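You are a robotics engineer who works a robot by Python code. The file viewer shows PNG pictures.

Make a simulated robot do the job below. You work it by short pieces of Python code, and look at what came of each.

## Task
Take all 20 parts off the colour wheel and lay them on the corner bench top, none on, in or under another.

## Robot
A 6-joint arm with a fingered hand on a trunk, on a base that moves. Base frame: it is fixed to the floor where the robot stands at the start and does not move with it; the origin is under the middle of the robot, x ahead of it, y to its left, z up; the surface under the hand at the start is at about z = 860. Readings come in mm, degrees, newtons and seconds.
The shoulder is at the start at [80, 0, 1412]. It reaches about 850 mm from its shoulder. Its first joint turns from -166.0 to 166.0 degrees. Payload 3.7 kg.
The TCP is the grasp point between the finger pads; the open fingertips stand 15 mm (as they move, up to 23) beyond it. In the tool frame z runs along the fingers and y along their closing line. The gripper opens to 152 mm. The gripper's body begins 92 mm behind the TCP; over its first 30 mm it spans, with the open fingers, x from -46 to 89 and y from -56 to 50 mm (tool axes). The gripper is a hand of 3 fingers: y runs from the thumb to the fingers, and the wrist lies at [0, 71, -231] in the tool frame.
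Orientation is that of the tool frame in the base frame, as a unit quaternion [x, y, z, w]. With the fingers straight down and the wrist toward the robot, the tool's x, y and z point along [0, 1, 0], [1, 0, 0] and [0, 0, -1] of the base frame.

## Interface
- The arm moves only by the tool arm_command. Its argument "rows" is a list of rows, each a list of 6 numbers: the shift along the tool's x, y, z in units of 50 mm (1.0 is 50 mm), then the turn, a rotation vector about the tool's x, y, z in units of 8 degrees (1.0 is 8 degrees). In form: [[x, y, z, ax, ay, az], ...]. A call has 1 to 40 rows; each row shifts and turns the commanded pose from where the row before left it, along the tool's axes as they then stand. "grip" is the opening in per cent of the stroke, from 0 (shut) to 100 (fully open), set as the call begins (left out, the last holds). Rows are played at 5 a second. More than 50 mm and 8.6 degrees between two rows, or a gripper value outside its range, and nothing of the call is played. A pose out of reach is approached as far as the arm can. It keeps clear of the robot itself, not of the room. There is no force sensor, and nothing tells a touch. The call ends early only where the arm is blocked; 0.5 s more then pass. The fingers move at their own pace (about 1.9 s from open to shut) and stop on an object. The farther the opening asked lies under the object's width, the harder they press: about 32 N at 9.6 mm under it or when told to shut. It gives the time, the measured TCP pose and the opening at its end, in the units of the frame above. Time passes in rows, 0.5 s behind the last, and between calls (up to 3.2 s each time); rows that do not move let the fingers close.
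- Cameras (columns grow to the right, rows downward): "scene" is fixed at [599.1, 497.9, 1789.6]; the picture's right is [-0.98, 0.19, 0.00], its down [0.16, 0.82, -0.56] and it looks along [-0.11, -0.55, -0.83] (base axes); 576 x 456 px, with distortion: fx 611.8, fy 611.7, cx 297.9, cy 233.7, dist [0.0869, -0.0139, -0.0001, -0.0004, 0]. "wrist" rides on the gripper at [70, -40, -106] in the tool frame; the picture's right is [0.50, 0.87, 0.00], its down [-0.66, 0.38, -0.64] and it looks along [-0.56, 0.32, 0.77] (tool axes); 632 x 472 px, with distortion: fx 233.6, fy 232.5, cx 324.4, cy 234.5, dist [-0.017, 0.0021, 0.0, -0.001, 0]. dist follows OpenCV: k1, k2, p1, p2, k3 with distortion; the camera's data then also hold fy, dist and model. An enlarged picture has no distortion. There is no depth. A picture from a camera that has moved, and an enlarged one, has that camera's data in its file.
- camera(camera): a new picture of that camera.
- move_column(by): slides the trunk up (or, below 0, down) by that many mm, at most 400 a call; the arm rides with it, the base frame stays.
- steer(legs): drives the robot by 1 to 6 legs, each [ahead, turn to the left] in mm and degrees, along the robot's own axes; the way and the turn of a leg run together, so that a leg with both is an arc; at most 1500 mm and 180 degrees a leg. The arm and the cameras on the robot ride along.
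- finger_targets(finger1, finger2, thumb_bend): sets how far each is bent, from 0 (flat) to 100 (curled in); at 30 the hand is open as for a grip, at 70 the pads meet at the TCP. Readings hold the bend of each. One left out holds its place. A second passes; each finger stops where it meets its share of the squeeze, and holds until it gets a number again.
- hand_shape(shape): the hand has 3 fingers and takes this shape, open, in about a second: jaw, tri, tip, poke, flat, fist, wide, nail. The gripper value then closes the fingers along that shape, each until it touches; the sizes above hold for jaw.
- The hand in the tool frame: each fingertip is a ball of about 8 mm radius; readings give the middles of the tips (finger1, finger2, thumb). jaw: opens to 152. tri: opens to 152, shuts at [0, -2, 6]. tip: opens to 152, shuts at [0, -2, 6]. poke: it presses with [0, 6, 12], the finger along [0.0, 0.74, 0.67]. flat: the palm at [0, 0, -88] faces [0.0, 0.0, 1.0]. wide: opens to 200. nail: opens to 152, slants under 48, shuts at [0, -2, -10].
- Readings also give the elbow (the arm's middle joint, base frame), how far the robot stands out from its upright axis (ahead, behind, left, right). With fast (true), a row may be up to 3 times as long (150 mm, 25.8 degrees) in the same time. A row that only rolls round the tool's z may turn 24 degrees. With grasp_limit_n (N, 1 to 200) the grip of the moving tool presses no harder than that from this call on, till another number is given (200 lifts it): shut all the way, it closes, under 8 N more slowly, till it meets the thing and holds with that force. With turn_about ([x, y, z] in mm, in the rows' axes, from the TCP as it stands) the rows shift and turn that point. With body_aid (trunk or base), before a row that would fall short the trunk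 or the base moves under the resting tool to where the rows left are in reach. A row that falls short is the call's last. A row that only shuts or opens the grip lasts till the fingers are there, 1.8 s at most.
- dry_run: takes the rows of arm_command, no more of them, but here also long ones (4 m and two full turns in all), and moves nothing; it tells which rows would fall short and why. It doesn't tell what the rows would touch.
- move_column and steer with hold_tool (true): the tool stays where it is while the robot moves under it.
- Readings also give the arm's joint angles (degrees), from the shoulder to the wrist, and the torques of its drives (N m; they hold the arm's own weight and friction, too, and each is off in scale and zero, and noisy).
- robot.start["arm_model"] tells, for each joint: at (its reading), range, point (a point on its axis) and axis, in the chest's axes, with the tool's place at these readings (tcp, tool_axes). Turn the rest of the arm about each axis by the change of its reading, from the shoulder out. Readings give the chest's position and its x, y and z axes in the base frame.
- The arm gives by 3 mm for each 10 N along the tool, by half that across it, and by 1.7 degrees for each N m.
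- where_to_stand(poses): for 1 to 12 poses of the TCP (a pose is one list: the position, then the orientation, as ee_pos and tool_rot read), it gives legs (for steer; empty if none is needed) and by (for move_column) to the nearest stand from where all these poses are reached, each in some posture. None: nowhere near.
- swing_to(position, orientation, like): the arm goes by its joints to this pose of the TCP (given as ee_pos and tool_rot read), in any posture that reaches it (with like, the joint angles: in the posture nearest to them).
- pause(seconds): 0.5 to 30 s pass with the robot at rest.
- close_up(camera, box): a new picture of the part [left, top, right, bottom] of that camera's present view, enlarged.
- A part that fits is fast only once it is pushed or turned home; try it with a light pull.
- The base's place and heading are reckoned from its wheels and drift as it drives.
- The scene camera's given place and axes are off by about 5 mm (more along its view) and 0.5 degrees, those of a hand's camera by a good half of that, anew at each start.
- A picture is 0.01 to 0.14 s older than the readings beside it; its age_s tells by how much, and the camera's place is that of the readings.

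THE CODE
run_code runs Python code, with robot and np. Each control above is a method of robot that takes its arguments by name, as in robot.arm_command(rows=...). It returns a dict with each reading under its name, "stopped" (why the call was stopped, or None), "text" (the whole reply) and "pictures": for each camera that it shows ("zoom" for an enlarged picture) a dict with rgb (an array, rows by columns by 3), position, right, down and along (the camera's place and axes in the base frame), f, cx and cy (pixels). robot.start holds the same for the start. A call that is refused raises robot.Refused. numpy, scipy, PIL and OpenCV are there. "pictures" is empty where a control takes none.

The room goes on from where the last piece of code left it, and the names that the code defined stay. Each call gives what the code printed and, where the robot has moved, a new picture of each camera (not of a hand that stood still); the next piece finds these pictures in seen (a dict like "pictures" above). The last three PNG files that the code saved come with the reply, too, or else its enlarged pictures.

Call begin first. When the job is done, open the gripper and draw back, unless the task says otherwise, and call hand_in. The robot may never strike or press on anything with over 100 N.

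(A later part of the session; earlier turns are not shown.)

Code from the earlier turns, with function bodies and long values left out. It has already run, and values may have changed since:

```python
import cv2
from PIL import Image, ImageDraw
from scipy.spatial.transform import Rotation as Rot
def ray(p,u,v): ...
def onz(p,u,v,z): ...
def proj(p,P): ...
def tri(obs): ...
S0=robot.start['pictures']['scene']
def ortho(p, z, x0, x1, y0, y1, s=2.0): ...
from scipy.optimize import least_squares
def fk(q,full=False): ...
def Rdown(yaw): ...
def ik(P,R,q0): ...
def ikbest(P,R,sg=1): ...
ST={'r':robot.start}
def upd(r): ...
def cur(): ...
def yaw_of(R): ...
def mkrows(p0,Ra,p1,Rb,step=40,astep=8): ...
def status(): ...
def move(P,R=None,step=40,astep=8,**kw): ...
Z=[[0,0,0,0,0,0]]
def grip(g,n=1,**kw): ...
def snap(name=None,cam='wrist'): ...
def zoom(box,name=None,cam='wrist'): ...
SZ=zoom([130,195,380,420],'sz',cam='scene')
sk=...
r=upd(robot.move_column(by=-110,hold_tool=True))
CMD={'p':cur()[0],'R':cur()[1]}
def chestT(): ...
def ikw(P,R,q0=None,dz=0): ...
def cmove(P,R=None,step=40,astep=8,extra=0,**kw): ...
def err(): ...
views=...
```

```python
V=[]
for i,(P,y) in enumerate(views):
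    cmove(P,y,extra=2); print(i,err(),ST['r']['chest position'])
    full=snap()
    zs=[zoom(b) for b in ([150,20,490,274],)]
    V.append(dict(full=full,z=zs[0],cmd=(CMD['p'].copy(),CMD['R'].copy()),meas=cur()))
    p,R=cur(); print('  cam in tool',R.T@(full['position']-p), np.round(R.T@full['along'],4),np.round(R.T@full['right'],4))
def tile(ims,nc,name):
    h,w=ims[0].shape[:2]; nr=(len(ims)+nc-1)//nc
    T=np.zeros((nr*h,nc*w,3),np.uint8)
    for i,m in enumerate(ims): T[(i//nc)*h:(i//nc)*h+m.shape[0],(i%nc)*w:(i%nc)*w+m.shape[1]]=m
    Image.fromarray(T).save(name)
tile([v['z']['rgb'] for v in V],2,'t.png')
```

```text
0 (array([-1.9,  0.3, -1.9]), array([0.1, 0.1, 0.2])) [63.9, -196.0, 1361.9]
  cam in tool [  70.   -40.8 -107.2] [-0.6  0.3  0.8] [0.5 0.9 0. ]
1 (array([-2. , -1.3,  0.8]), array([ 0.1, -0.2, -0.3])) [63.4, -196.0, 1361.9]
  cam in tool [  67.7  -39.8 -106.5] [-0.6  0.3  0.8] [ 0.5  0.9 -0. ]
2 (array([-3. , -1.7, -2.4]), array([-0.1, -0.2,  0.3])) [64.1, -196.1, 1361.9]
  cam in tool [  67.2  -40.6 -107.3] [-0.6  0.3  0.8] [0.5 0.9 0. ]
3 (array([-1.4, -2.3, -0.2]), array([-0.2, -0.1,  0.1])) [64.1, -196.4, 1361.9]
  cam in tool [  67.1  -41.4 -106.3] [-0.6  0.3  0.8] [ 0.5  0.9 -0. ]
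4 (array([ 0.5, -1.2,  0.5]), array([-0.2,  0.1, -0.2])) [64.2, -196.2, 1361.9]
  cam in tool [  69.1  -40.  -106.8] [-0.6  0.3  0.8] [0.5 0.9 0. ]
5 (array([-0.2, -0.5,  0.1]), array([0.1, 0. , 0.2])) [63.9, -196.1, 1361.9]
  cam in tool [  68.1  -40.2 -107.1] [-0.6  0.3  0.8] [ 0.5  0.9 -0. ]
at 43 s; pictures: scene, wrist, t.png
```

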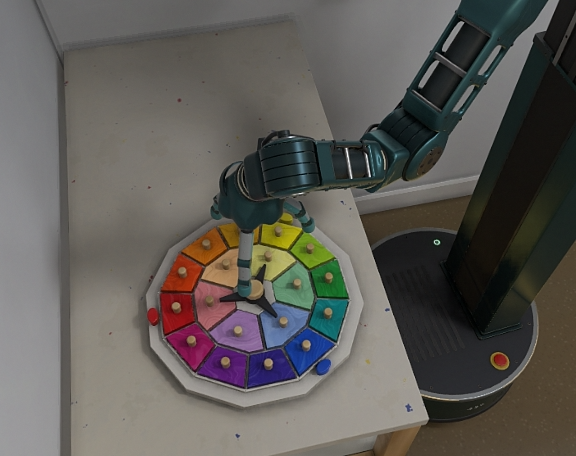

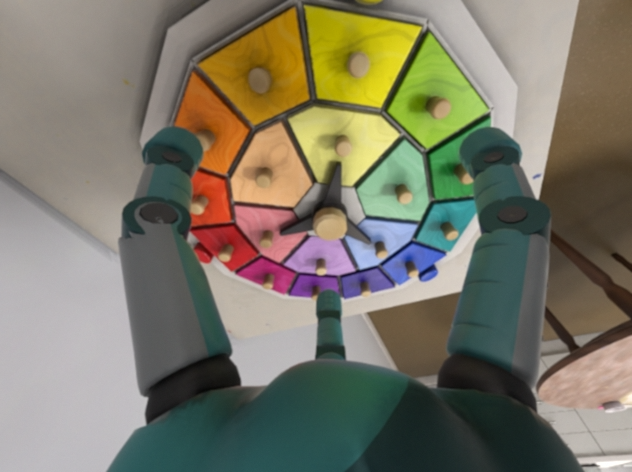

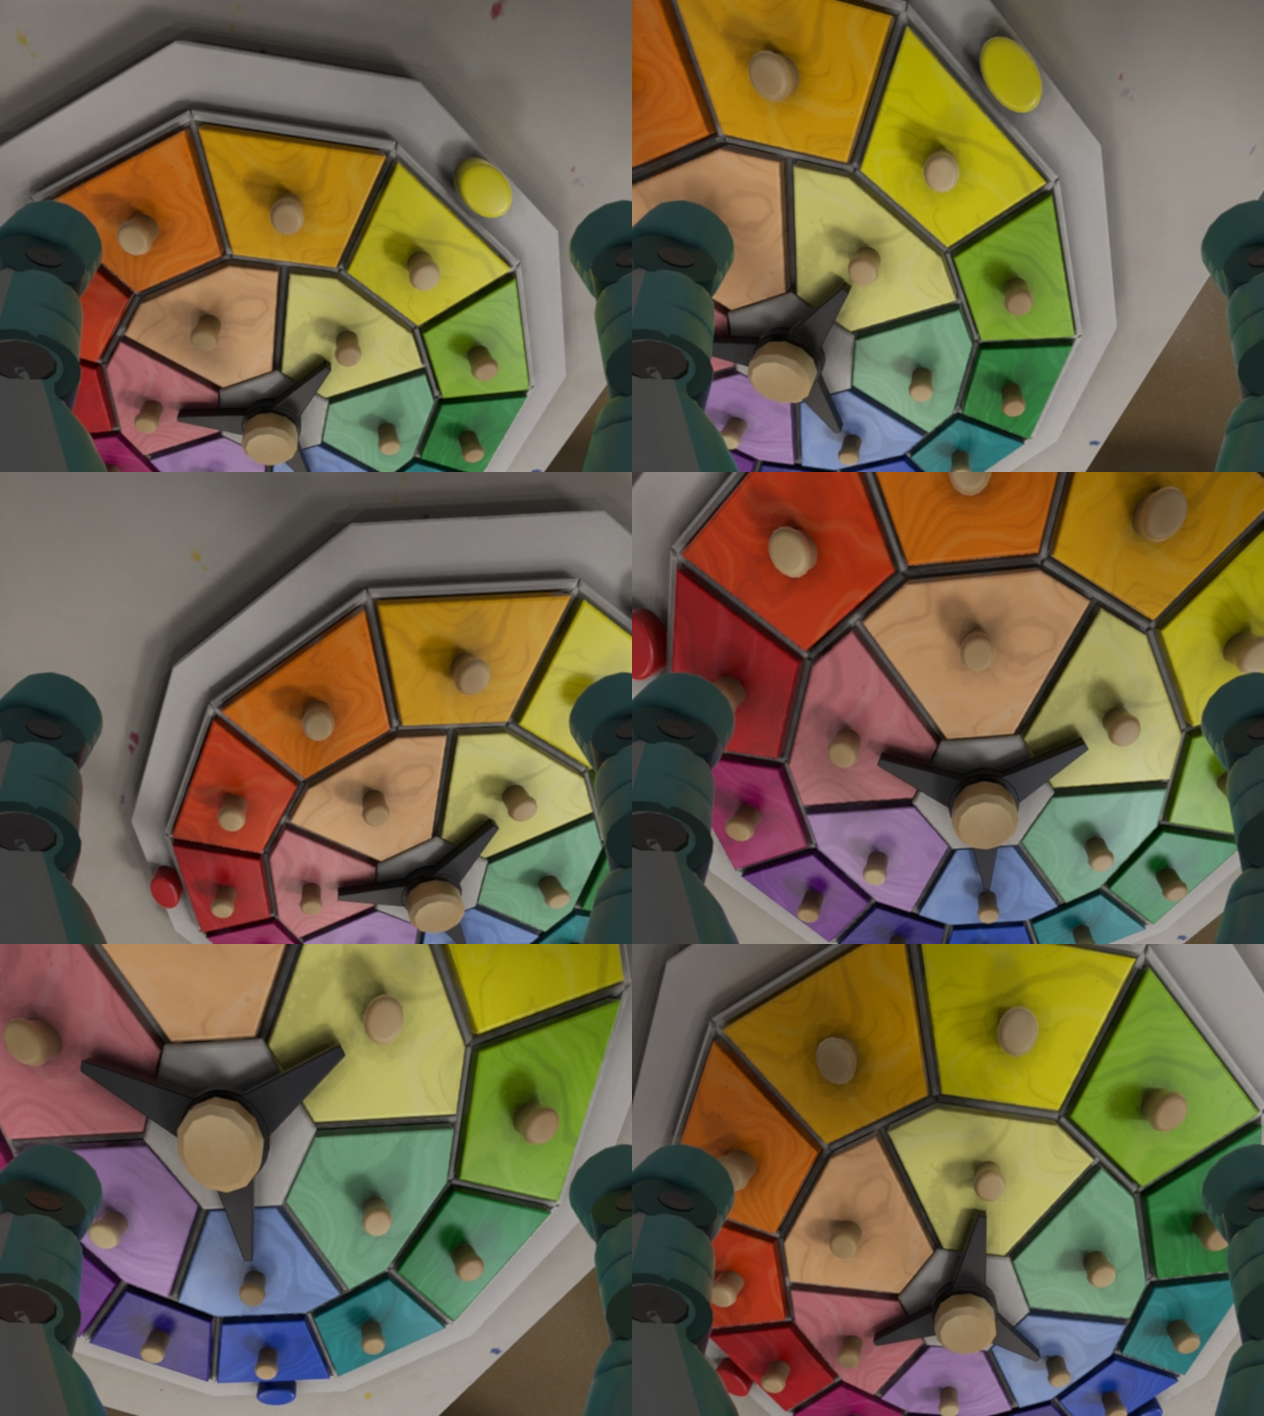

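```python
np.set_printoptions(precision=2, suppress=True, linewidth=160)
def camR(p):
    M=np.stack([p['right'],p['down'],p['along']],1); u,s,vt=np.linalg.svd(M); return u@vt
for v in V:
    p,R=v['cmd']; f=v['full']
    print(R.T@(f['position']-p), np.degrees(Rot.from_matrix(R.T@camR(f)).as_rotvec()), '|', np.degrees(Rot.from_matrix(v['meas'][1].T@camR(f)).as_rotvec()), v['z']['position']-f['position'])
picks=[dict(orange=(135,236),amber=(288,216),yellow=(425,274),peach=(205,335),lyellow=(348,350),lime=(485,366),pink=(147,420),lgreen=(389,444),green=(472,452),cap=(270,441)),
dict(amber=(771,74),yellow=(941,172),lyellow=(863,269),lime=(1019,299),lgreen=(921,389),green=(1014,404),lblue=(850,453),cap=(781,374),lilac=(732,438)),
dict(amber=(473,677),orange=(318,726),verm=(231,818),peach=(376,813),lyellow=(523,806),red=(223,907),pink=(311,905),lgreen=(557,897),cap=(436,912)),
dict(verm=(789,552),amber=(1163,513),peach=(977,655),lyellow=(1125,729),pink=(842,752),magenta=(740,826),lilac=(874,872),lgreen=(1101,857),lblue=(989,912),purple=(809,910),green=(1175,887),cap=(985,816)),
dict(pink=(28,1042),lyellow=(384,1019),lime=(540,1126),lgreen=(377,1221),green=(470,1268),lilac=(106,1232),lblue=(253,1295),teal=(373,1343),blue=(266,1367),indigo=(153,1351),cap=(219,1146)),
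dict(amber=(836,1060),yellow=(1018,1030),lime=(1168,1112),lyellow=(990,1184),peach=(843,1243),lgreen=(1101,1274),cap=(966,1325),pink=(849,1356),lblue=(1058,1375),teal=(1187,1341),red=(772,1380),lilac=(948,1406),blue=(1116,1408))]
for i,d in enumerate(picks):
    V[i]['pk']={k:(u-632*(i%2),v-472*(i//2)) for k,(u,v) in d.items()}
names=list(sk)
for k in names:
    ob=[(v['z'],*v['pk'][k]) for v in V if k in v['pk']]
    if len(ob)>1:
        P,e=tri(ob); print(k,P,np.round(e,1))
```

```text
[  70.29  -39.31 -105.2 ] [-36.35 -20.98  57.18] | [-36.21 -21.04  57.37] [0. 0. 0.]
[  69.96  -37.59 -107.2 ] [-36.25 -21.15  57.59] | [-36.32 -20.83  57.41] [0. 0. 0.]
[  69.95  -38.65 -105.1 ] [-36.17 -21.    57.05] | [-36.38 -20.98  57.36] [0. 0. 0.]
[  68.94  -40.03 -106.4 ] [-36.14 -20.66  57.36] | [-36.33 -20.86  57.37] [0. 0. 0.]
[  70.   -40.4 -107.5] [-36.27 -20.8   57.68] | [-36.35 -20.96  57.36] [0. 0. 0.]
[  68.46  -40.98 -107.1 ] [-36.42 -20.84  57.29] | [-36.27 -20.94  57.5 ] [0. 0. 0.]
amber [578.53 -92.4  900.7 ] [1.6 1.6 1.6 1.2 2.6]
yellow [514.66 -77.64 896.26] [1.6 0.8 2.3]
lime [467.24 -35.84 900.81] [1.8 1.  1.6 3.6]
green [446.91  24.91 900.06] [0.9 0.9 1.6 1.3]
teal [466.95  80.   911.84] [0.7 0.7]
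blue [506.81 128.1  906.51] [0.8 0.8]
red [696.91  36.43 903.03] [0.1 0.1]
verm [682.63 -26.78 905.15] [0.8 0.8]
orange [641.16 -70.84 896.39] [1.6 1.6]
lyellow [539.56 -32.54 900.71] [2.  1.2 1.6 0.9 2.  3.2]
lgreen [500.94  27.97 900.95] [0.9 1.4 1.8 1.6 2.1 3.1]
lblue [533.2   90.56 901.47] [1.5 0.4 1.8 2.9]
lilac [604.8   94.75 900.41] [2.2 1.  1.5 2.6]
pink [644.11  34.6  901.04] [1.4 1.7 0.2 2.  1.7]
peach [611.71 -28.71 901.66] [2.5 1.1 1.1 1.9]
cap [572.51  30.82 908.65] [1.2 1.1 2.5 1.4 1.3 1.6]
at 43 s; pictures: none, as the robot has not moved
```

```python
outer=['red','magenta','purple','indigo','blue','teal','green','lime','yellow','amber','orange','verm']  # ccw from +x
inner=['pink','lilac','lblue','lgreen','lyellow','peach']
Rc0=Rot.from_rotvec(np.radians([-36.31,-20.94,57.39])).as_matrix(); tc0=np.array([70,-40,-106.])
def mkcam(p,tp,tR,he):
    Rc=tR@Rot.from_rotvec(np.radians(he[3:6])).as_matrix()@Rc0
    q=dict(p); q['position']=tp+tR@(tc0+he[:3]); q['right'],q['down'],q['along']=Rc.T
    return q
def model(m):
    cx,cy,th,ro,ri,zk,zc=m; D={}
    for i,k in enumerate(outer): a=np.radians(th+30*i); D[k]=np.array([cx+ro*np.cos(a),cy+ro*np.sin(a),zk])
    for i,k in enumerate(inner): a=np.radians(th+60*i); D[k]=np.array([cx+ri*np.cos(a),cy+ri*np.sin(a),zk])
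    D['cap']=np.array([cx,cy,zc]); return D
def camadj(p,x):
    q=dict(p); Rc=Rot.from_rotvec(np.radians(x[3:6])).as_matrix()@camR(p)
    q['position']=np.array(p['position'])+x[:3]; q['right'],q['down'],q['along']=Rc.T; return q
nv=len(V)
def unpack(x): return x[:6],x[6:13],x[13:13+6*nv].reshape(nv,6),x[13+6*nv:13+6*nv+38].reshape(19,2),x[-6:]
def res(x):
    he,m,dv,dk,sc=unpack(x); D=model(m); out=[]
    for j,k in enumerate(names): D[k]=D[k]+np.r_[dk[j],0]
    for i,v in enumerate(V):
        tp=v['cmd'][0]+dv[i,:3]; tR=Rot.from_rotvec(np.radians(dv[i,3:])).as_matrix()@v['cmd'][1]
        c=mkcam(v['z'],tp,tR,he); ks=list(v['pk'])
        out.append((proj(c,[D[k] for k in ks])-np.array([v['pk'][k] for k in ks])).ravel()/1.2)
        out.append((tp-v['meas'][0])/1.2); out.append(np.degrees(Rot.from_matrix(tR@v['meas'][1].T).as_rotvec())/0.2)
    out.append((dv[:,:3]-dv[:,:3].mean(0)).ravel()/0.6); out.append((dv[:,3:]-dv[:,3:].mean(0)).ravel()/0.15)
    c=camadj(SZ,sc); out.append((proj(c,[D[k] for k in names])-np.array([sk[k] for k in names])).ravel()/0.8)
    out+= [he[:3]/3,he[3:]/0.4,dk.ravel()/0.8,sc[:3]/25,sc[3:]/1.5]
    return np.concatenate(out)
x0=np.r_[np.zeros(6),[572,30,3,124,72,901,909],np.zeros(6*nv+38+6)]
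s=least_squares(res,x0); HE,MW,dv,dk,SC=unpack(s.x)
cov=np.linalg.inv(s.jac.T@s.jac); sd=np.sqrt(np.diag(cov))
print('rms',np.sqrt(np.mean(s.fun**2)));print('HE',HE,sd[:6]);print('model',MW,sd[6:13]);print(dv);print(dk.T);print('scene',SC)
KN=model(MW)
for j,k in enumerate(names): KN[k]=KN[k]+np.r_[dk[j],0]
```

```text
rms 0.6174639845237002
HE [ 1.34 -4.82 -0.16 -0.07 -0.32 -0.41] [1.   1.02 2.98 0.16 0.17 0.22]
model [574.37  29.61   3.22 125.67  72.33 898.73 906.71] [1.03 1.04 0.24 0.6  0.47 3.15 3.17]
[[-1.39 -0.44 -1.01  0.01 -0.06  0.2 ]
 [-2.01 -1.02 -0.08  0.07 -0.07 -0.17]
 [-1.96 -1.65 -1.48 -0.13 -0.09  0.16]
 [-1.15 -1.05 -0.37 -0.08 -0.03  0.02]
 [-0.53 -1.4  -0.06 -0.12 -0.09 -0.04]
 [-0.91 -1.18 -0.06  0.13 -0.04  0.19]]
[[-0.25 -0.27 -0.01  0.09 -0.17 -0.1  -0.09  0.09  0.24  0.37  0.16  0.15  0.02 -0.11 -0.28 -0.08  0.05 -0.01  0.21]
 [ 0.09  0.3   0.18 -0.04  0.05 -0.49 -0.05  0.21 -0.16 -0.09 -0.09  0.36 -0.2   0.18 -0.13 -0.07  0.12  0.3  -0.47]]
scene [-18.78  16.79 -12.27  -0.11   0.03   1.84]
at 43 s; pictures: none, as the robot has not moved
```

```python
def toolcam(p,he=None): return mkcam(p,np.zeros(3),np.eye(3),HE if he is None else he)
def circ(c,P,r,n=40):
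    P=np.array(P,float); d=P-c['position']; d/=np.linalg.norm(d); a=np.cross(d,[0,0,1.]); a/=np.linalg.norm(a); b=np.cross(d,a)
    t=np.linspace(0,2*np.pi,n); return proj(c,P+r*(np.outer(np.cos(t),a)+np.outer(np.sin(t),b)))
def draw(im,pts,col=(255,0,0),closed=False):
    cv2.polylines(im,[np.round(np.array(pts)*8).astype(np.int32)],closed,col,1,cv2.LINE_AA,3)
FT=[];ims=[]
for g,box in ((100,[120,70,540,384]),(40,[225,140,435,297]),(10,[270,170,390,260]),(25,[250,160,410,280])):
    r=grip(g,3); z=zoom(box); FT.append((z,np.array(r['fingertips'])))
    im=z['rgb'].copy(); c=toolcam(z)
    for t in r['fingertips']: draw(im,circ(c,t,8)); draw(im,circ(toolcam(z,np.zeros(6)),t,8),(255,255,0))
    ims.append(im); print(r['fingertips'])
tile(ims,2,'t.png')
```

```text
[[72.7, 42.2, 6.1], [-72.7, 41.9, 6.6], [0.4, -83.9, 5.8]]
[[32.5, 19.0, 5.9], [-32.6, 19.2, 6.0], [1.3, -38.9, 6.0]]
[[11.6, 6.7, 5.1], [-10.7, 6.8, 6.3], [0.1, -14.2, 6.6]]
[[24.3, 13.5, 5.4], [-24.0, 14.0, 5.6], [-0.1, -26.8, 6.0]]
at 49 s; pictures: scene, wrist, t.png
```

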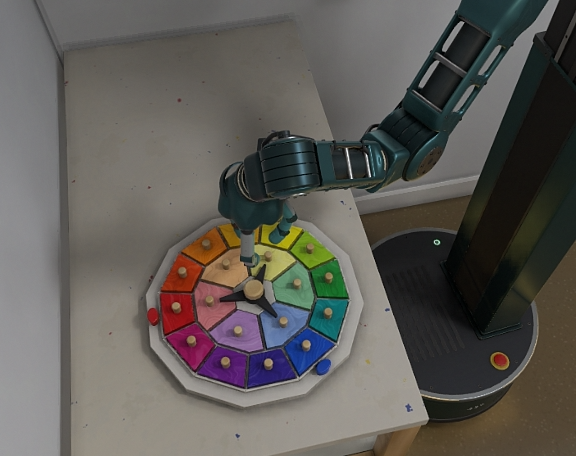

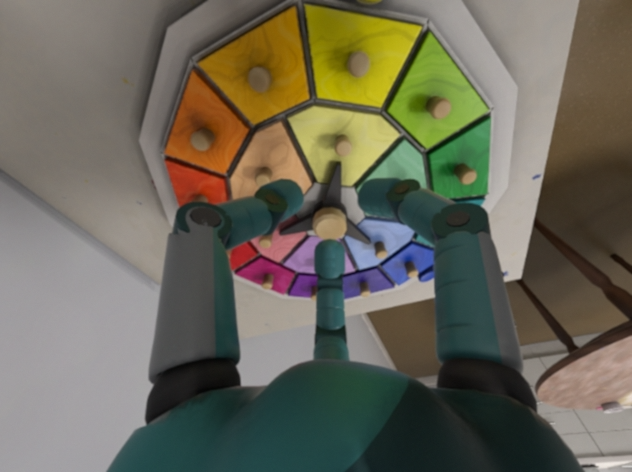

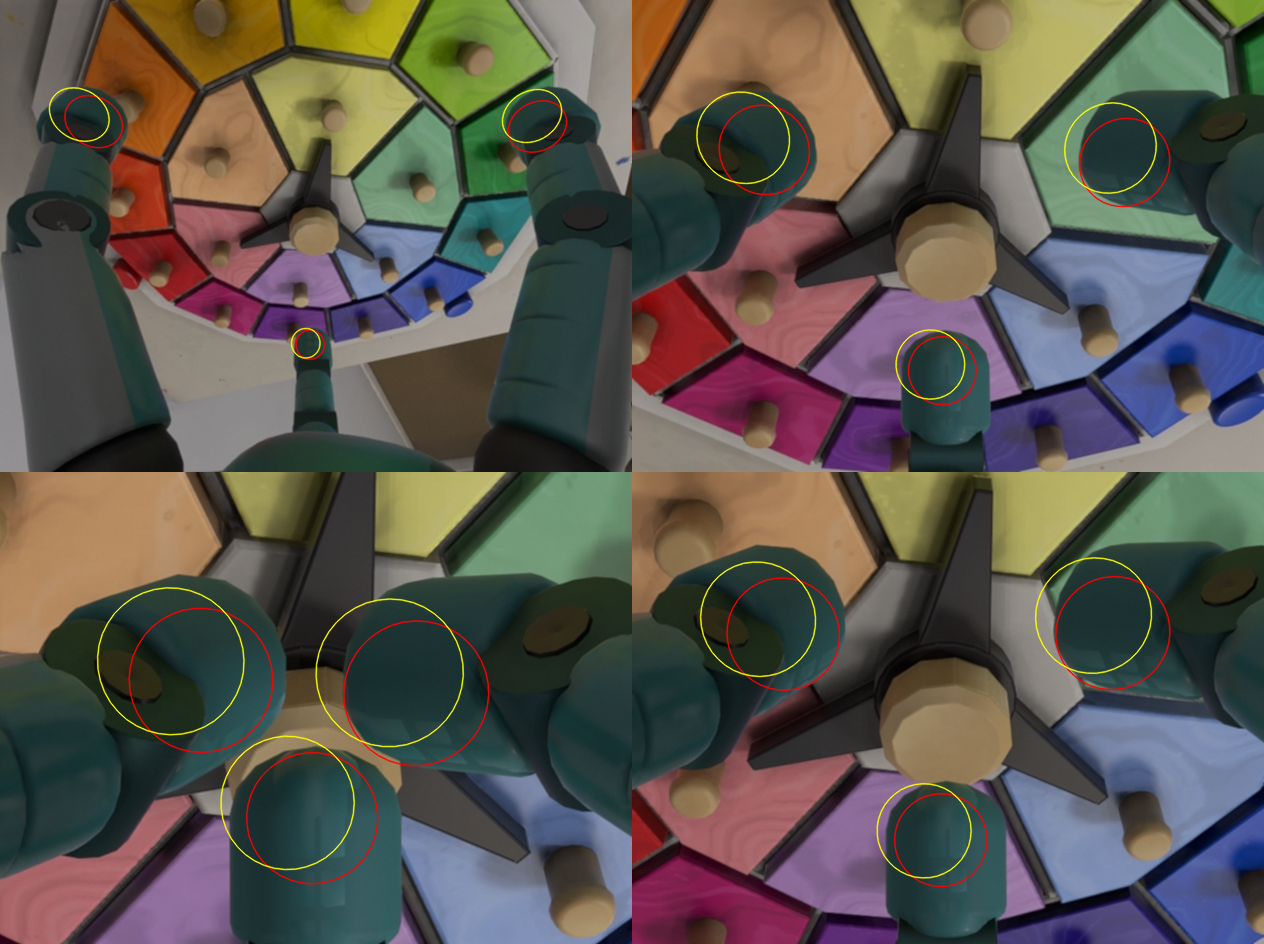

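```python
for i,v in enumerate(V):
    tp=v['cmd'][0]+dv[i,:3]; tR=Rot.from_rotvec(np.radians(dv[i,3:])).as_matrix()@v['cmd'][1]
    v['c']=mkcam(v['z'],tp,tR,HE); v['cf']=mkcam(v['full'],tp,tR,HE)
def T(*obs): 
    return tri([(V[i]['c'],u-632*(i%2),v-472*(i//2)) for i,u,v in obs])
SZc=camadj(SZ,SC); SCc=camadj(S0,SC)
print('blue speck',T((1,1094,443),(3,1182,938),(4,496,1351)))
print('speck',T((0,574,169),(1,1120,76)), T((0,22,40),(2,197,556)))
print('amber o1',T((0,199,125),(2,376,600),(5,723,1030)))
print('amber o2',T((0,387,155),(1,893,13),(2,568,593)))
print('amber i1',T((0,232,256),(1,724,138),(2,399,725),(5,828,1141),(3,1050,558)))
print('amber i2',T((0,337,262),(1,849,163),(2,507,721),(5,926,1093),(3,1144,618)))
print('base corner',T((0,178,41),(2,352,524)),T((0,417,80),(2,603,511)),T((0,559,232),(1,1101,146)))
print('ptr tip yellow',T((0,327,360),(1,847,283),(2,494,823),(3,1086,743),(4,342,1050),(5,981,1213)))
print('ptr tip pink',T((0,179,416),(2,339,895),(3,880,761),(4,83,1065),(5,876,1340)))
print('ptr tip blue',T((1,836,432),(4,248,1260),(5,1038,1358)))
print('hub hex',T((3,943,739),(4,163,1042),(2,377,861)),T((3,1023,736),(4,264,1040),(2,441,839)))
print('oval yellow',T((0,484,188),(1,1011,74)))
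```

```text
blue speck (array([360.16,  76.21, 857.63]), [0.3398607304462595, 1.1226197013320753, 0.8387244885944577])
speck (array([ 453.52, -128.42,  859.02]), [0.4284473267121709, 0.4284473267121394]) (array([ 694.32, -130.66,  860.24]), [0.46919493614977176, 0.46919493614976493])
amber o1 (array([ 620.79, -118.29,  882.03]), [0.39526727985417626, 1.0231159563944772, 0.8475896554131213])
amber o2 (array([ 545.24, -122.18,  882.26]), [0.8178355588599174, 0.3438485667887774, 0.5304287408911523])
amber i1 (array([604.43, -68.85, 883.38]), [1.1328337917375157, 1.2482794477141115, 1.290392135267213, 1.5306291906073517, 0.6552305314631056])
amber i2 (array([555.82, -71.93, 880.65]), [1.1973706674041222, 0.7932854559160023, 1.5617051629350713, 1.1443346928294755, 1.5075890086560466])
base corner (array([ 630.85, -142.09,  870.55]), [0.22226029550175644, 0.22226029550169685]) (array([ 539.1 , -147.26,  874.97]), [0.1713956034297708, 0.17139560342973933]) (array([ 454.5 , -104.6 ,  875.44]), [0.2631783191008437, 0.26317831910094386])
ptr tip yellow (array([549.29, -20.51, 890.04]), [1.439141268794651, 0.9924943175594809, 0.41305135166904217, 1.2584357420537429, 0.72849598494552, 0.7588549078974159])
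ptr tip pink (array([630.1 ,  33.12, 892.01]), [0.4869976033080492, 0.7255457761231957, 0.5913054439160536, 0.4853463295639328, 0.31078341169617607])
ptr tip blue (array([544.18,  74.83, 896.11]), [0.8329864078509596, 0.3981035244870866, 0.818347305086343])
hub hex (array([607.8 ,  12.35, 884.17]), [1.0355088289371601, 0.8238205617611454, 0.7246436302823211]) (array([575.2 ,  -8.09, 888.53]), [0.35327990832834005, 0.3900174004182606, 0.2182770412152333])
oval yellow (array([ 500.28, -117.37,  882.62]), [0.16306403889076965, 0.163064038890808])
at 49 s; pictures: none, as the robot has not moved
```

```python
OFF=dv[:,:3].mean(0); print(OFF)
def wcam(p):
    return mkcam(p,CMD['p']+OFF,CMD['R'],HE)
def zoom_at(P,half=30,name=None):
    f=dict(V[0]['full']); c=wcam(f); u,v=proj(c,P)[0]
    hw=half; hh=half*472/632
    u=np.clip(u,hw,632-hw); v=np.clip(v,hh,472-hh)
    z=zoom([u-hw,v-hh,u+hw,v+hh]); return wcam(z)
def hc(c,P,r,n=40):
    t=np.linspace(0,2*np.pi,n); return proj(c,np.array(P)+r*np.stack([np.cos(t),np.sin(t),0*t],1))
cmove([560,-90,935],140,grip=100,extra=4); print(err())
f=snap()
c1=zoom_at(KN['cap']-[0,0,10],55); c2=zoom_at(KN['lgreen']-[0,0,8],40); c3=zoom_at(KN['lime']-[0,0,8],45);c4=zoom_at(KN['lyellow']-[0,0,8],45)
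im=c4['rgb'].copy(); k=KN['lyellow']; draw(im,hc(c4,k,5.5)); draw(im,hc(c4,k-[0,0,16],5.5))
tile([c1['rgb'],c2['rgb'],c3['rgb'],im],2,'t.png')
```

```text
[-1.33 -1.12 -0.51]
(array([ 0.4, -1.9,  0.2]), array([-0.01, -0.26, -0.1 ]))
at 51 s; pictures: scene, wrist, t.png
```

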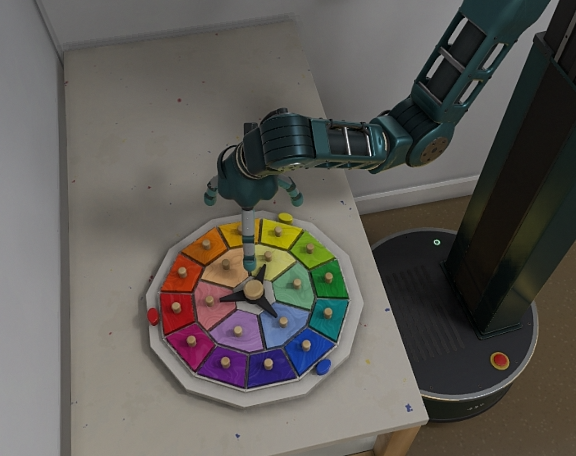

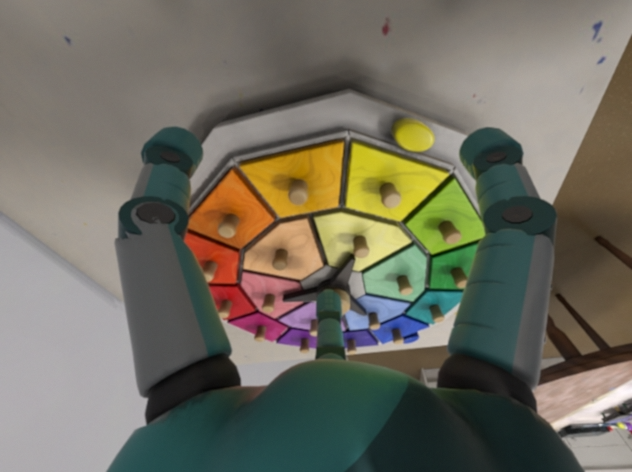

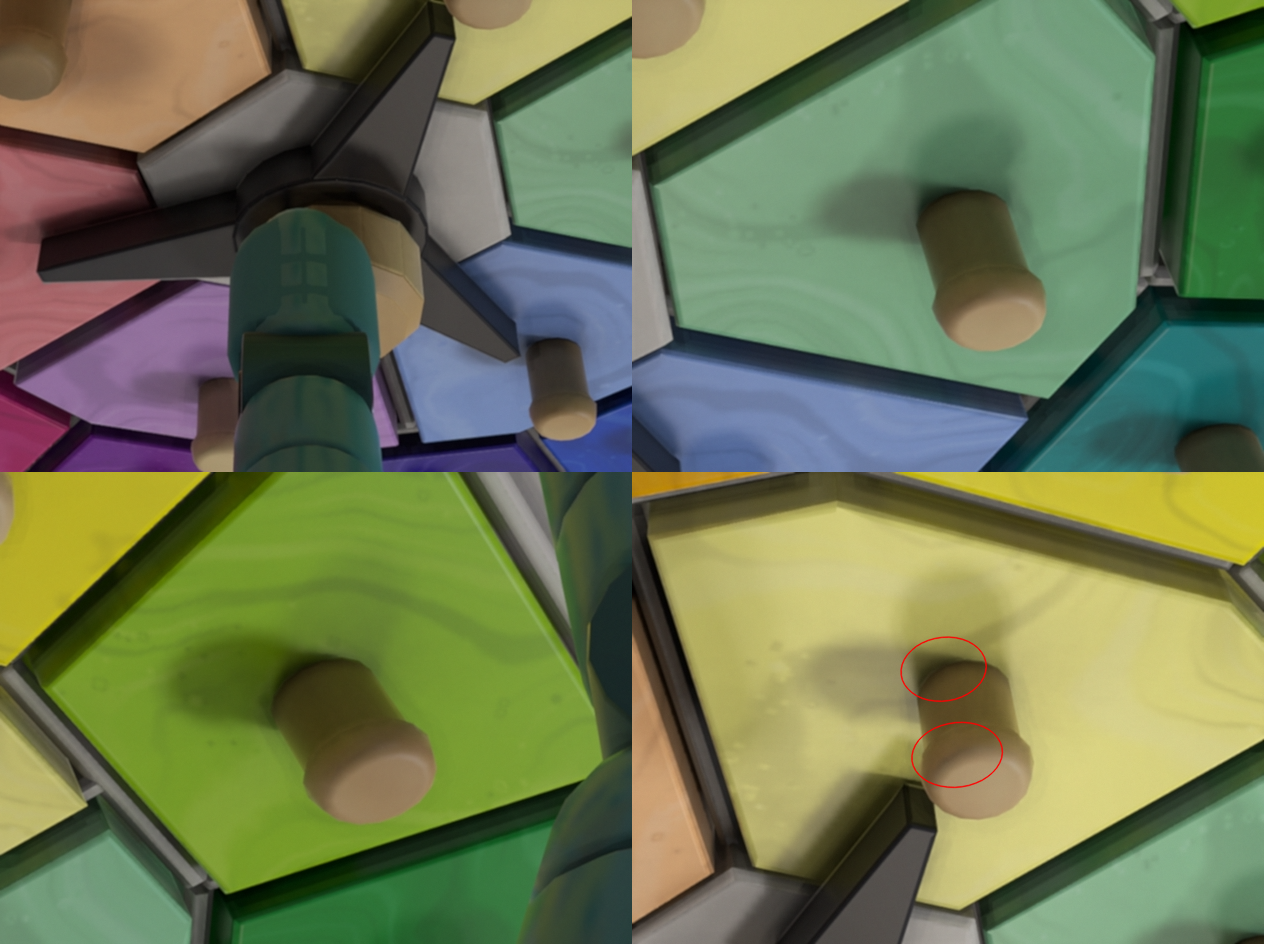

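```python
print(CMD['p'],cur()[0],f['position']-CMD['R']@tc0)
def inv_tool(c,k,uv,z=None):
    P=onz(c,*uv,KN[k][2] if z is None else z); return P-KN[k]
print(inv_tool(c4,'lyellow',(978-632,783-472)),inv_tool(c2,'lgreen',(992-632,316)),inv_tool(c3,'lime',(373,782-472)),inv_tool(c1,'lblue',(564,417)))
cmove([560,-20,975],130,extra=4); print(err())
z=wcam(zoom([150,20,490,274]))
im=z['rgb'].copy()
for k in names: draw(im,hc(z,KN[k],6))
im2=V[5]['z']['rgb'].copy()
for k in names: draw(im2,hc(V[5]['c'],KN[k],6))
a=cv2.cvtColor(z['rgb'],cv2.COLOR_RGB2GRAY).astype(np.float32); b=cv2.cvtColor(V[5]['z']['rgb'],cv2.COLOR_RGB2GRAY).astype(np.float32)
print(cv2.phaseCorrelate(b[:,110:540],a[:,110:540]))
tile([im,im2],2,'t.png')
```

```text
[560. -90. 935.] [560.4 -91.9 935.2] [559.55 -90.27 934.4 ]
[-2.28  5.26  0.  ] [-3.22  6.04  0.  ] [-3.85  4.43  0.  ] [-2.51  6.74  0.  ]
(array([ 0.2, -1. , -0.5]), array([0.  , 0.  , 0.24]))
((-0.03990992920128633, -0.7469952685746932), 0.6920997296586449)
at 52 s; pictures: scene, wrist, t.png
```

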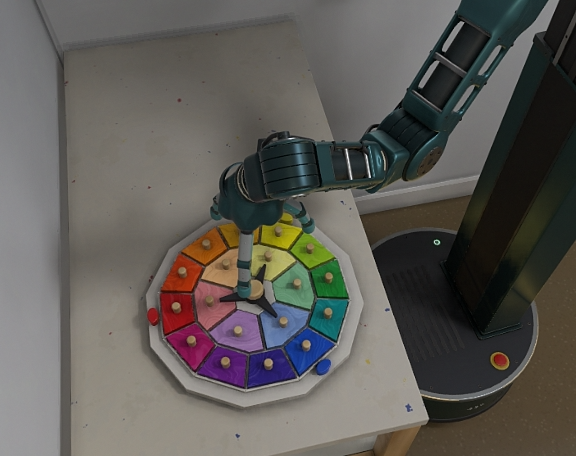

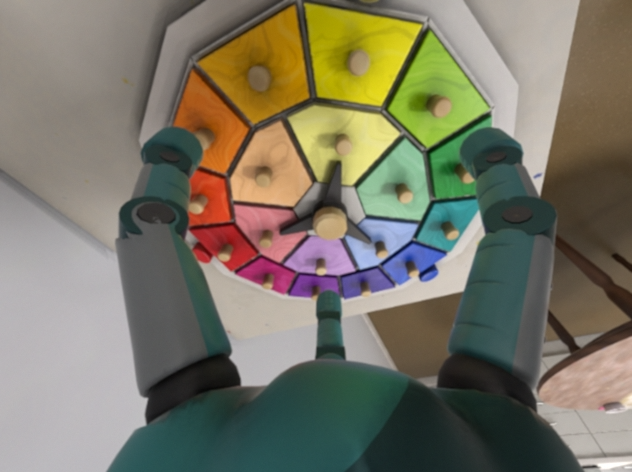

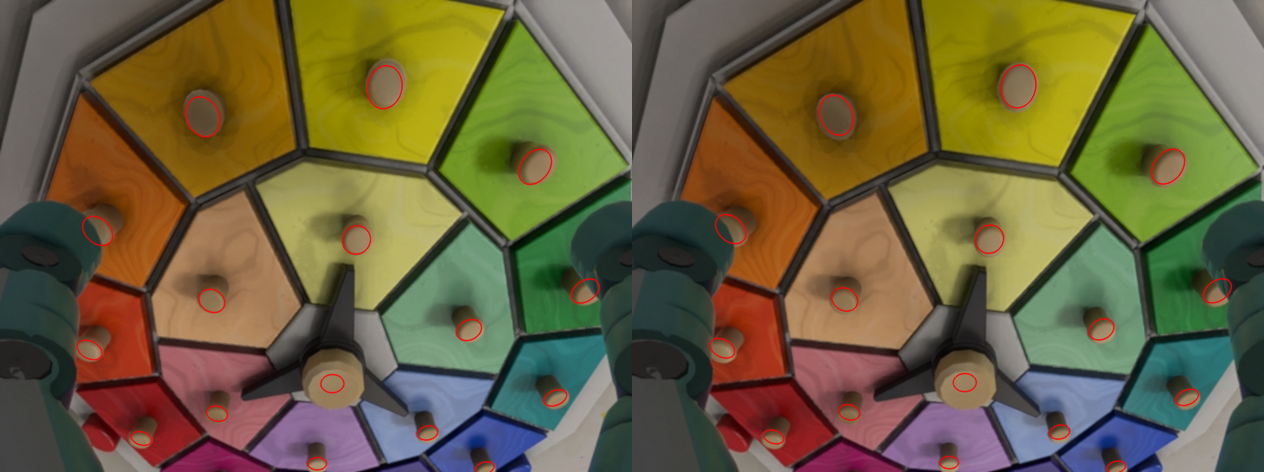

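```python
V2=[];ims=[]
for P,y,box in (([560,-90,935],140,[170,120,480,352]),([560,-20,935],165,[150,40,490,294]),([560,-60,1030],160,[190,90,460,292]),([600,60,940],185,[150,40,490,294])):
    print(ikw(P,Rdown(y)))
    cmove(P,y,extra=3); print(err())
    full=snap(); z=zoom(box); c=wcam(z)
    V2.append(dict(full=full,z=z,cmd=(CMD['p'].copy(),CMD['R'].copy()),meas=cur()))
    im=z['rgb'].copy()
    for k in names: draw(im,hc(c,KN[k],6))
    ims.append(im); print(z['f'],z['cx'],z['cy'])
tile(ims,2,'t.png')
print({k:v for k,v in c4.items() if k!='rgb'})
```

```text
(array([ -13.61,   20.07,    0.  ,  102.7 ,  -34.74,  -98.88, -131.75]), np.float64(1.579211867803145e-13))
(array([ 1.4, -2. ,  1.2]), array([-0.06, -0.15,  0.05]))
467.5 313.8 233.1
(array([ -20.18,   20.8 ,    0.  ,  101.51,  -25.87,  -90.61, -144.95]), np.float64(5.21639894810028e-13))
(array([ 0. , -1. ,  1.6]), array([ 0.14, -0.18,  0.14]))
424.9 323.1 362.4
(array([ -15.56,   28.01,    0.  ,  113.62,  -27.54, -108.04, -153.48]), np.float64(4.693801618847706e-13))
(array([ 0.3, -0.9,  0.8]), array([0.  , 0.  , 0.05]))
537.7 313.7 338.3
(array([ -24.15,   30.67,    0.  ,   85.58,  -17.07,  -79.87, -155.78]), np.float64(5.942675786073262e-13))
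(array([ 1.2, -2.1, -1.4]), array([ 0.09, -0.24, -0.22]))
424.9 323.1 362.4
{'position': array([ 547.15, -174.58, 1040.64]), 'right': array([-0.99,  0.17, -0.  ]), 'down': array([0.13, 0.75, 0.65]), 'along': array([ 0.11,  0.64, -0.76]), 'f': 1609.7, 'cx': 90.2, 'cy': 184.1, 'age_s': 0.014, 'tool': (array([560.4, -91.9, 935.2]), array([[-0.64, -0.76,  0.  ],
       [-0.76,  0.64, -0.  ],
       [-0.  , -0.  , -1.  ]]))}
at 58 s; pictures: scene, wrist, t.png
```

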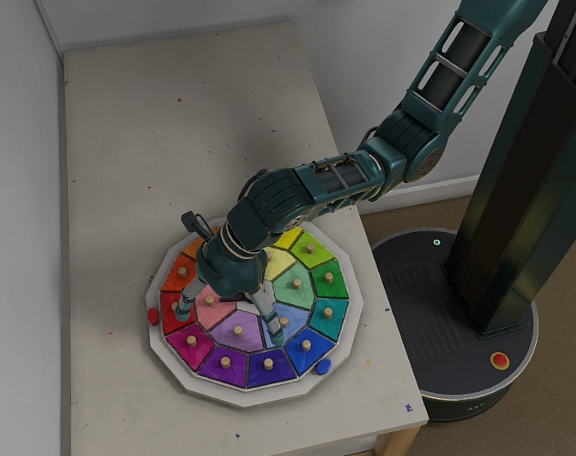

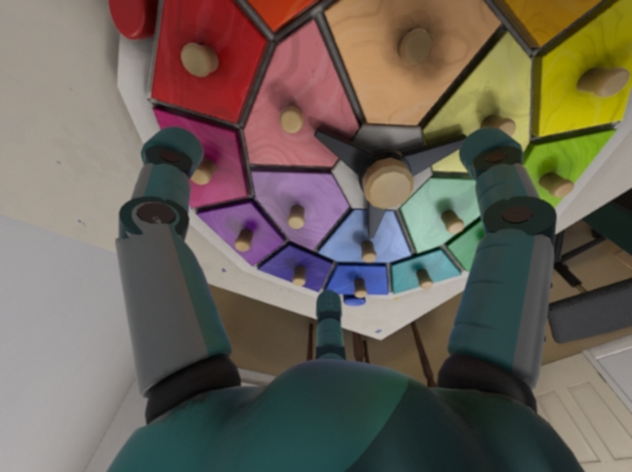

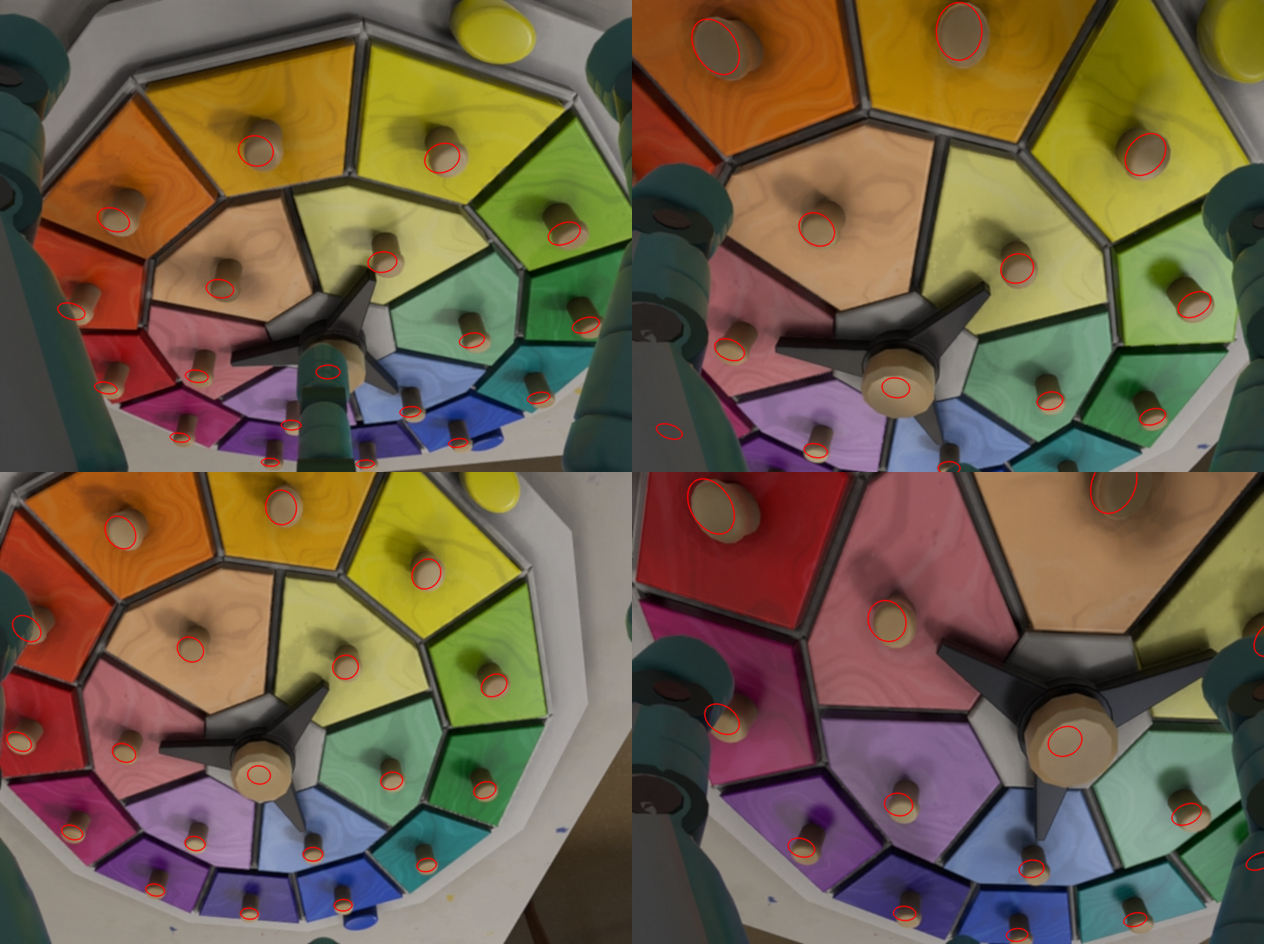

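```python
OFF=np.array([0,-1.3,0.])
cmove([620,-150,945],135); cmove([620,-170,915],135,extra=3); print(err())
c1=zoom_at(KN['cap']-[0,0,12],40)
im=c1['rgb'].copy(); k=KN['cap'].copy()
for zz,rr in ((907,12),(895,13.5),(894,16),(886,16)): draw(im,hc(c1,[k[0],k[1],zz],rr))
tile([c1['rgb'],im],2,'t.png')
```

```text
(array([ 2.6, -1.9,  0.6]), array([ 0.58, -0.5 ,  0.28]))
at 61 s; pictures: scene, wrist, t.png
```

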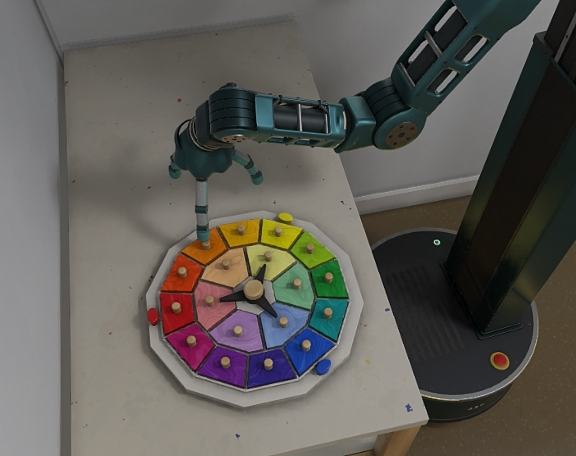

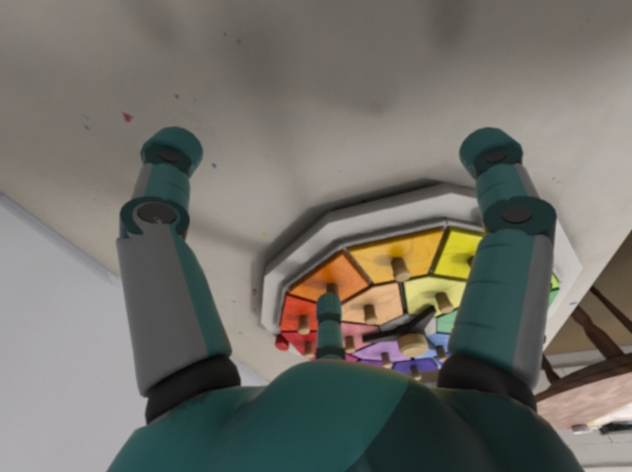

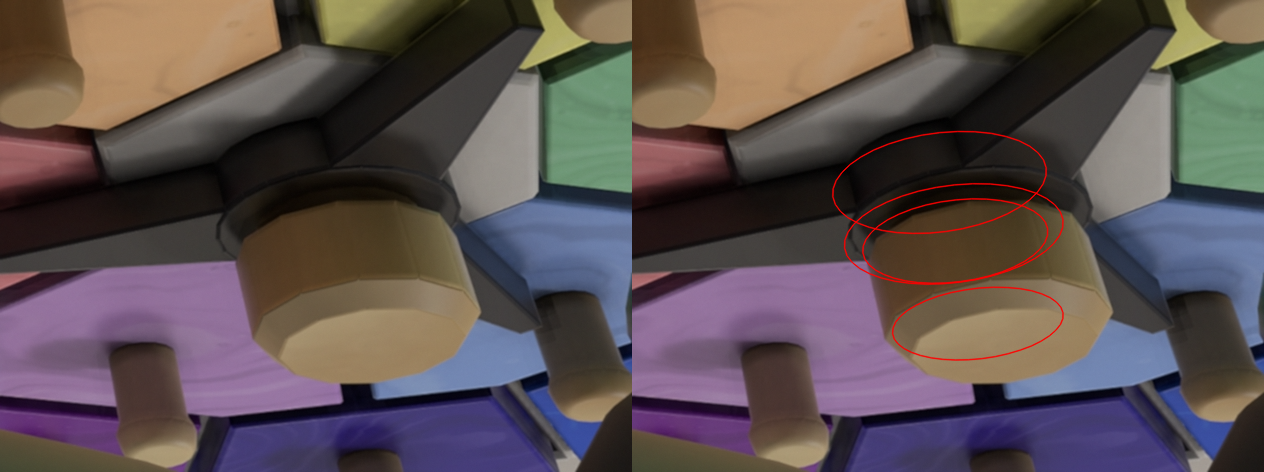

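```python
print(ST['r']['fingertips'],ST['r']['joint torques'])
cmove([620,-170,960],135,extra=1); print(err())
def column(by):
    r=upd(robot.move_column(by=by)); CMD['p']=CMD['p']+[0,0,by]; return r
column(40); print(err())
k=KN['cap']
for zz in (905,940,980): print(ikw([k[0],k[1],zz],Rdown(123)))
cmove([k[0],k[1]+1.3,960],123,grip=36); cmove([k[0],k[1]+1.3,935],123,extra=2); print(err(),ST['r']['opening'])
c1=zoom_at(KN['cap'],70)
im=c1['rgb'].copy()
for zz,rr in ((908,13),(906,15.5)): draw(im,hc(c1,[k[0],k[1],zz],rr))
Image.fromarray(im).save('t.png')
```

```text
[[72.4, 41.4, 5.8], [-75.7, 44.1, 4.9], [-0.2, -84.2, 6.3]] [-0.03, 8.92, 0.42, 2.8, -0.74, 0.07, -0.3]
(array([ 1. , -0.9, -0.3]), array([-0.41,  0.08,  0.18]))
(array([ 3. , -1.4, -1.4]), array([-0.41,  0.08,  0.18]))
(array([-27.3 ,  32.76,   0.  ,  65.63, -40.4 , -97.63, -93.96]), np.float64(1.326877166782712e-12))
(array([ -27.3 ,   33.29,    0.  ,   72.27,  -41.26, -103.06,  -98.73]), np.float64(1.3002161019751e-13))
(array([ -27.3 ,   34.83,    0.  ,   78.29,  -42.7 , -108.68, -103.99]), np.float64(2.556805486271334e-11))
(array([ 0.2, -0.6, -3.1]), array([-0.08, -0.14, -0.01])) 53.4
at 66 s; pictures: scene, wrist, t.png
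```

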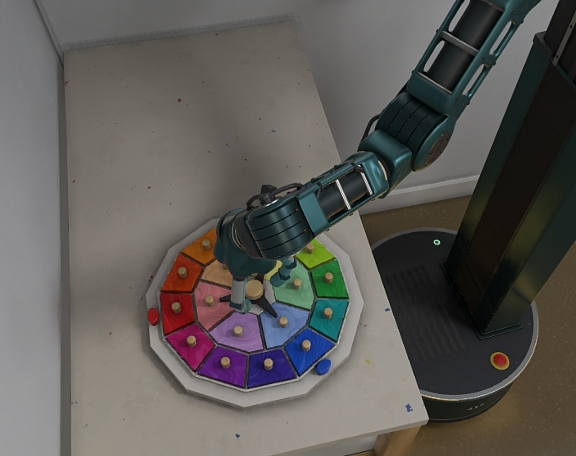

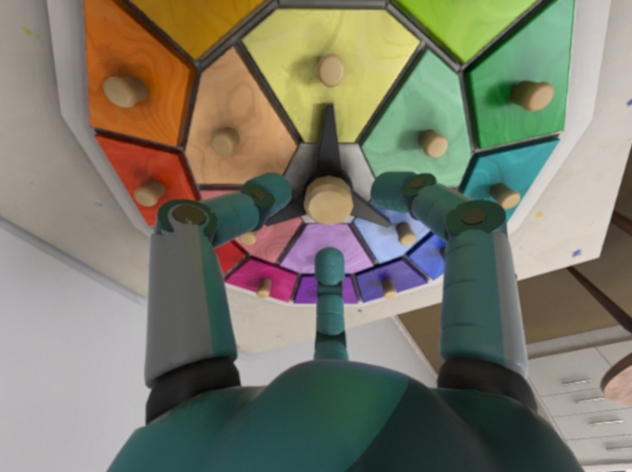

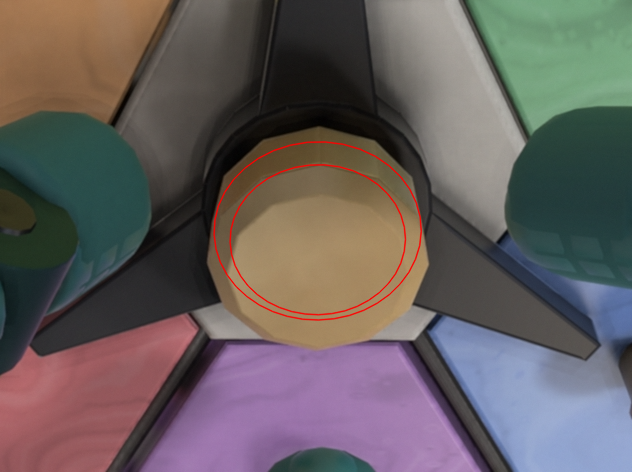

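```python
from scipy.ndimage import map_coordinates, gaussian_filter
V2.append(dict(full=snap(),z=zoom([150,20,490,274]),cmd=(CMD['p'].copy(),CMD['R'].copy()),meas=cur()))
VA=V+V2
t15=np.tan(np.radians(15))
def poly_local(kind,g):
    a_in,a_out,gap,b_in,b_out,gap2=g
    if kind=='o':
        return np.array([[a_in,-(a_in*t15-gap)],[a_out,-(a_out*t15-gap)],[a_out,a_out*t15-gap],[a_in,a_in*t15-gap]])
    c,s=np.cos(np.radians(30)),0.5
    A=np.array([b_in,b_in*s/c-gap2/c]); B=b_out*np.array([c,s])+gap2*np.array([s,-c]); C=np.array([b_out,b_out*t15])
    m=np.array([1,-1]); return np.array([A*m,B*m,C*m,C,B,A])
def R2(a): a=np.radians(a); return np.array([[np.cos(a),-np.sin(a)],[np.sin(a),np.cos(a)]])
def ang_of(k,th): return th+(30*outer.index(k) if k in outer else 60*inner.index(k))
def edge_pts(m,g,keys=None):
    cx,cy,th,z=m; P=[];N=[];K=[]
    for k in (keys or outer+inner):
        pl=poly_local('o' if k in outer else 'i',g)@R2(ang_of(k,th)).T+[cx,cy]
        for a,b in zip(pl,np.roll(pl,-1,0)):
            d=(b-a)/np.linalg.norm(b-a); n=np.array([d[1],-d[0]])
            for t in (0.15,0.3,0.45,0.6,0.75,0.88):
                P.append(np.r_[a+t*(b-a),z]); N.append(np.r_[n,0]); K.append(k)
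    return np.array(P),np.array(N),K
def find_edges(c,P,N,rng=3.0):
    im=gaussian_filter(c['rgb'].astype(float),(0.7,0.7,0)); val=im.max(2); H,Wd=val.shape
    ts=np.arange(-rng-2,rng+2.01,0.1)
    Q=(P[:,None,:]+ts[None,:,None]*N[:,None,:]); uv=proj(c,Q.reshape(-1,3)).reshape(len(P),len(ts),2)
    ok=((uv[...,0]>1)&(uv[...,0]<Wd-2)&(uv[...,1]>1)&(uv[...,1]<H-2)).all(1)
    scale=np.linalg.norm(uv[:,-1]-uv[:,0],axis=1)/(ts[-1]-ts[0]); ok&=scale>1.3
    pr=map_coordinates(val,[uv[...,1],uv[...,0]],order=1)
    out=np.zeros((len(P),2))
    for i in np.where(ok)[0]:
        p=pr[i]; ins=np.median(p[:15])
        if ins<90 or np.ptp(p[:15])>0.12*ins or p.min()>0.6*ins: ok[i]=False; continue
        lo=p.min(); th=max(0.72*ins,(ins+lo)/2); j=np.argmax(p<th)
        if j<18 or j>len(ts)-18: ok[i]=False; continue
        out[i]=uv[i,j-1]+(uv[i,j]-uv[i,j-1])*(p[j-1]-th)/(p[j-1]-p[j])
    return ok,out,scale
def onz_many(c,uv,z):
    d=np.outer((uv[:,0]-c['cx'])/c['f'],c['right'])+np.outer((uv[:,1]-c['cy'])/c['f'],c['down'])+c['along']
    return c['position']+d*((z-c['position'][2])/d[:,2])[:,None]
na=len(VA)
def un2(x): return x[:6],x[6:10],x[10:16],x[16:].reshape(na,6)
def camv(v,d,he): return mkcam(v['z'],v['cmd'][0]+d[:3],Rot.from_rotvec(np.radians(d[3:])).as_matrix()@v['cmd'][1],he)
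x=np.r_[HE,[574.4,29.6,3.2,883],[100.2,150,2.4,33,96,2],np.r_[dv.ravel(),np.tile([0,-1.3,0,0,0,0],na-6)]]
for it,rng in enumerate((4,3,2,1.5)):
    he,m,g,d=un2(x); P,N,K=edge_pts(m,g); E=[find_edges(camv(v,d[i],he),P,N,rng) for i,v in enumerate(VA)]
    def res2(x):
        he,m,g,d=un2(x); P,N,K=edge_pts(m,g); out=[]
        for i,v in enumerate(VA):
            ok,uv,sc=E[i]; Q=onz_many(camv(v,d[i],he),uv[ok],m[3]); r=((Q-P[ok])*N[ok]).sum(1)/0.6
            out.append(np.sign(r)*np.sqrt(np.log1p(r*r)))
            out.append((v['cmd'][0]+d[i,:3]-v['meas'][0])/1.2); out.append(np.degrees(Rot.from_matrix(Rot.from_rotvec(np.radians(d[i,3:])).as_matrix()@v['cmd'][1]@v['meas'][1].T).as_rotvec())/0.2)
        out+=[(d[:,:3]-d[:,:3].mean(0)).ravel()/0.8,(d[:,3:]-d[:,3:].mean(0)).ravel()/0.2,he[:3]/3,he[3:]/0.4]
        return np.concatenate(out)
    s=least_squares(res2,x,max_nfev=15); x=s.x
    print([int(e[0].sum()) for e in E],np.sqrt(np.mean(s.fun**2)))
he2,m2,g2,d2=un2(x); sd=np.sqrt(np.diag(np.linalg.inv(s.jac.T@s.jac)))
print(he2,sd[:6]);print(m2,sd[6:10]);print(g2);print(d2)
```

```text
[207, 209, 226, 313, 234, 323, 271, 254, 365, 183, 154] 0.36477326141111155
[227, 212, 225, 320, 241, 320, 318, 259, 365, 233, 197] 0.3481139165923259
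[227, 211, 227, 316, 240, 319, 320, 257, 364, 234, 199] 0.33420657052585456
[227, 211, 229, 314, 239, 321, 316, 257, 362, 230, 203] 0.3222494032247955
[ 0.67 -5.12 -0.04 -0.27 -0.12 -0.26] [0.72 0.72 3.   0.06 0.06 0.19]
[574.66  28.96   2.93 886.98] [0.72 0.72 0.18 3.08]
[100.72 148.64   3.18  33.25  94.69   3.07]
[[-1.36 -0.3  -1.52  0.08 -0.02  0.18]
 [-1.52 -1.18  0.5   0.11 -0.05 -0.18]
 [-2.85 -1.2  -1.39 -0.09 -0.18  0.25]
 [-1.23 -1.26 -0.54 -0.26 -0.12  0.09]
 [ 0.22 -1.7   0.59 -0.12  0.   -0.21]
 [-0.47 -1.41 -0.    0.12 -0.05  0.14]
 [ 1.01 -1.36  0.66 -0.03 -0.19 -0.05]
 [-0.15 -1.76  0.94  0.05 -0.17  0.09]
 [ 0.49 -0.56  0.41 -0.06  0.03  0.17]
 [ 1.01 -1.19 -1.2   0.07 -0.18 -0.19]
 [-0.03 -1.41 -2.45 -0.04 -0.13  0.06]]
at 66 s; pictures: 101_zoom.png
```

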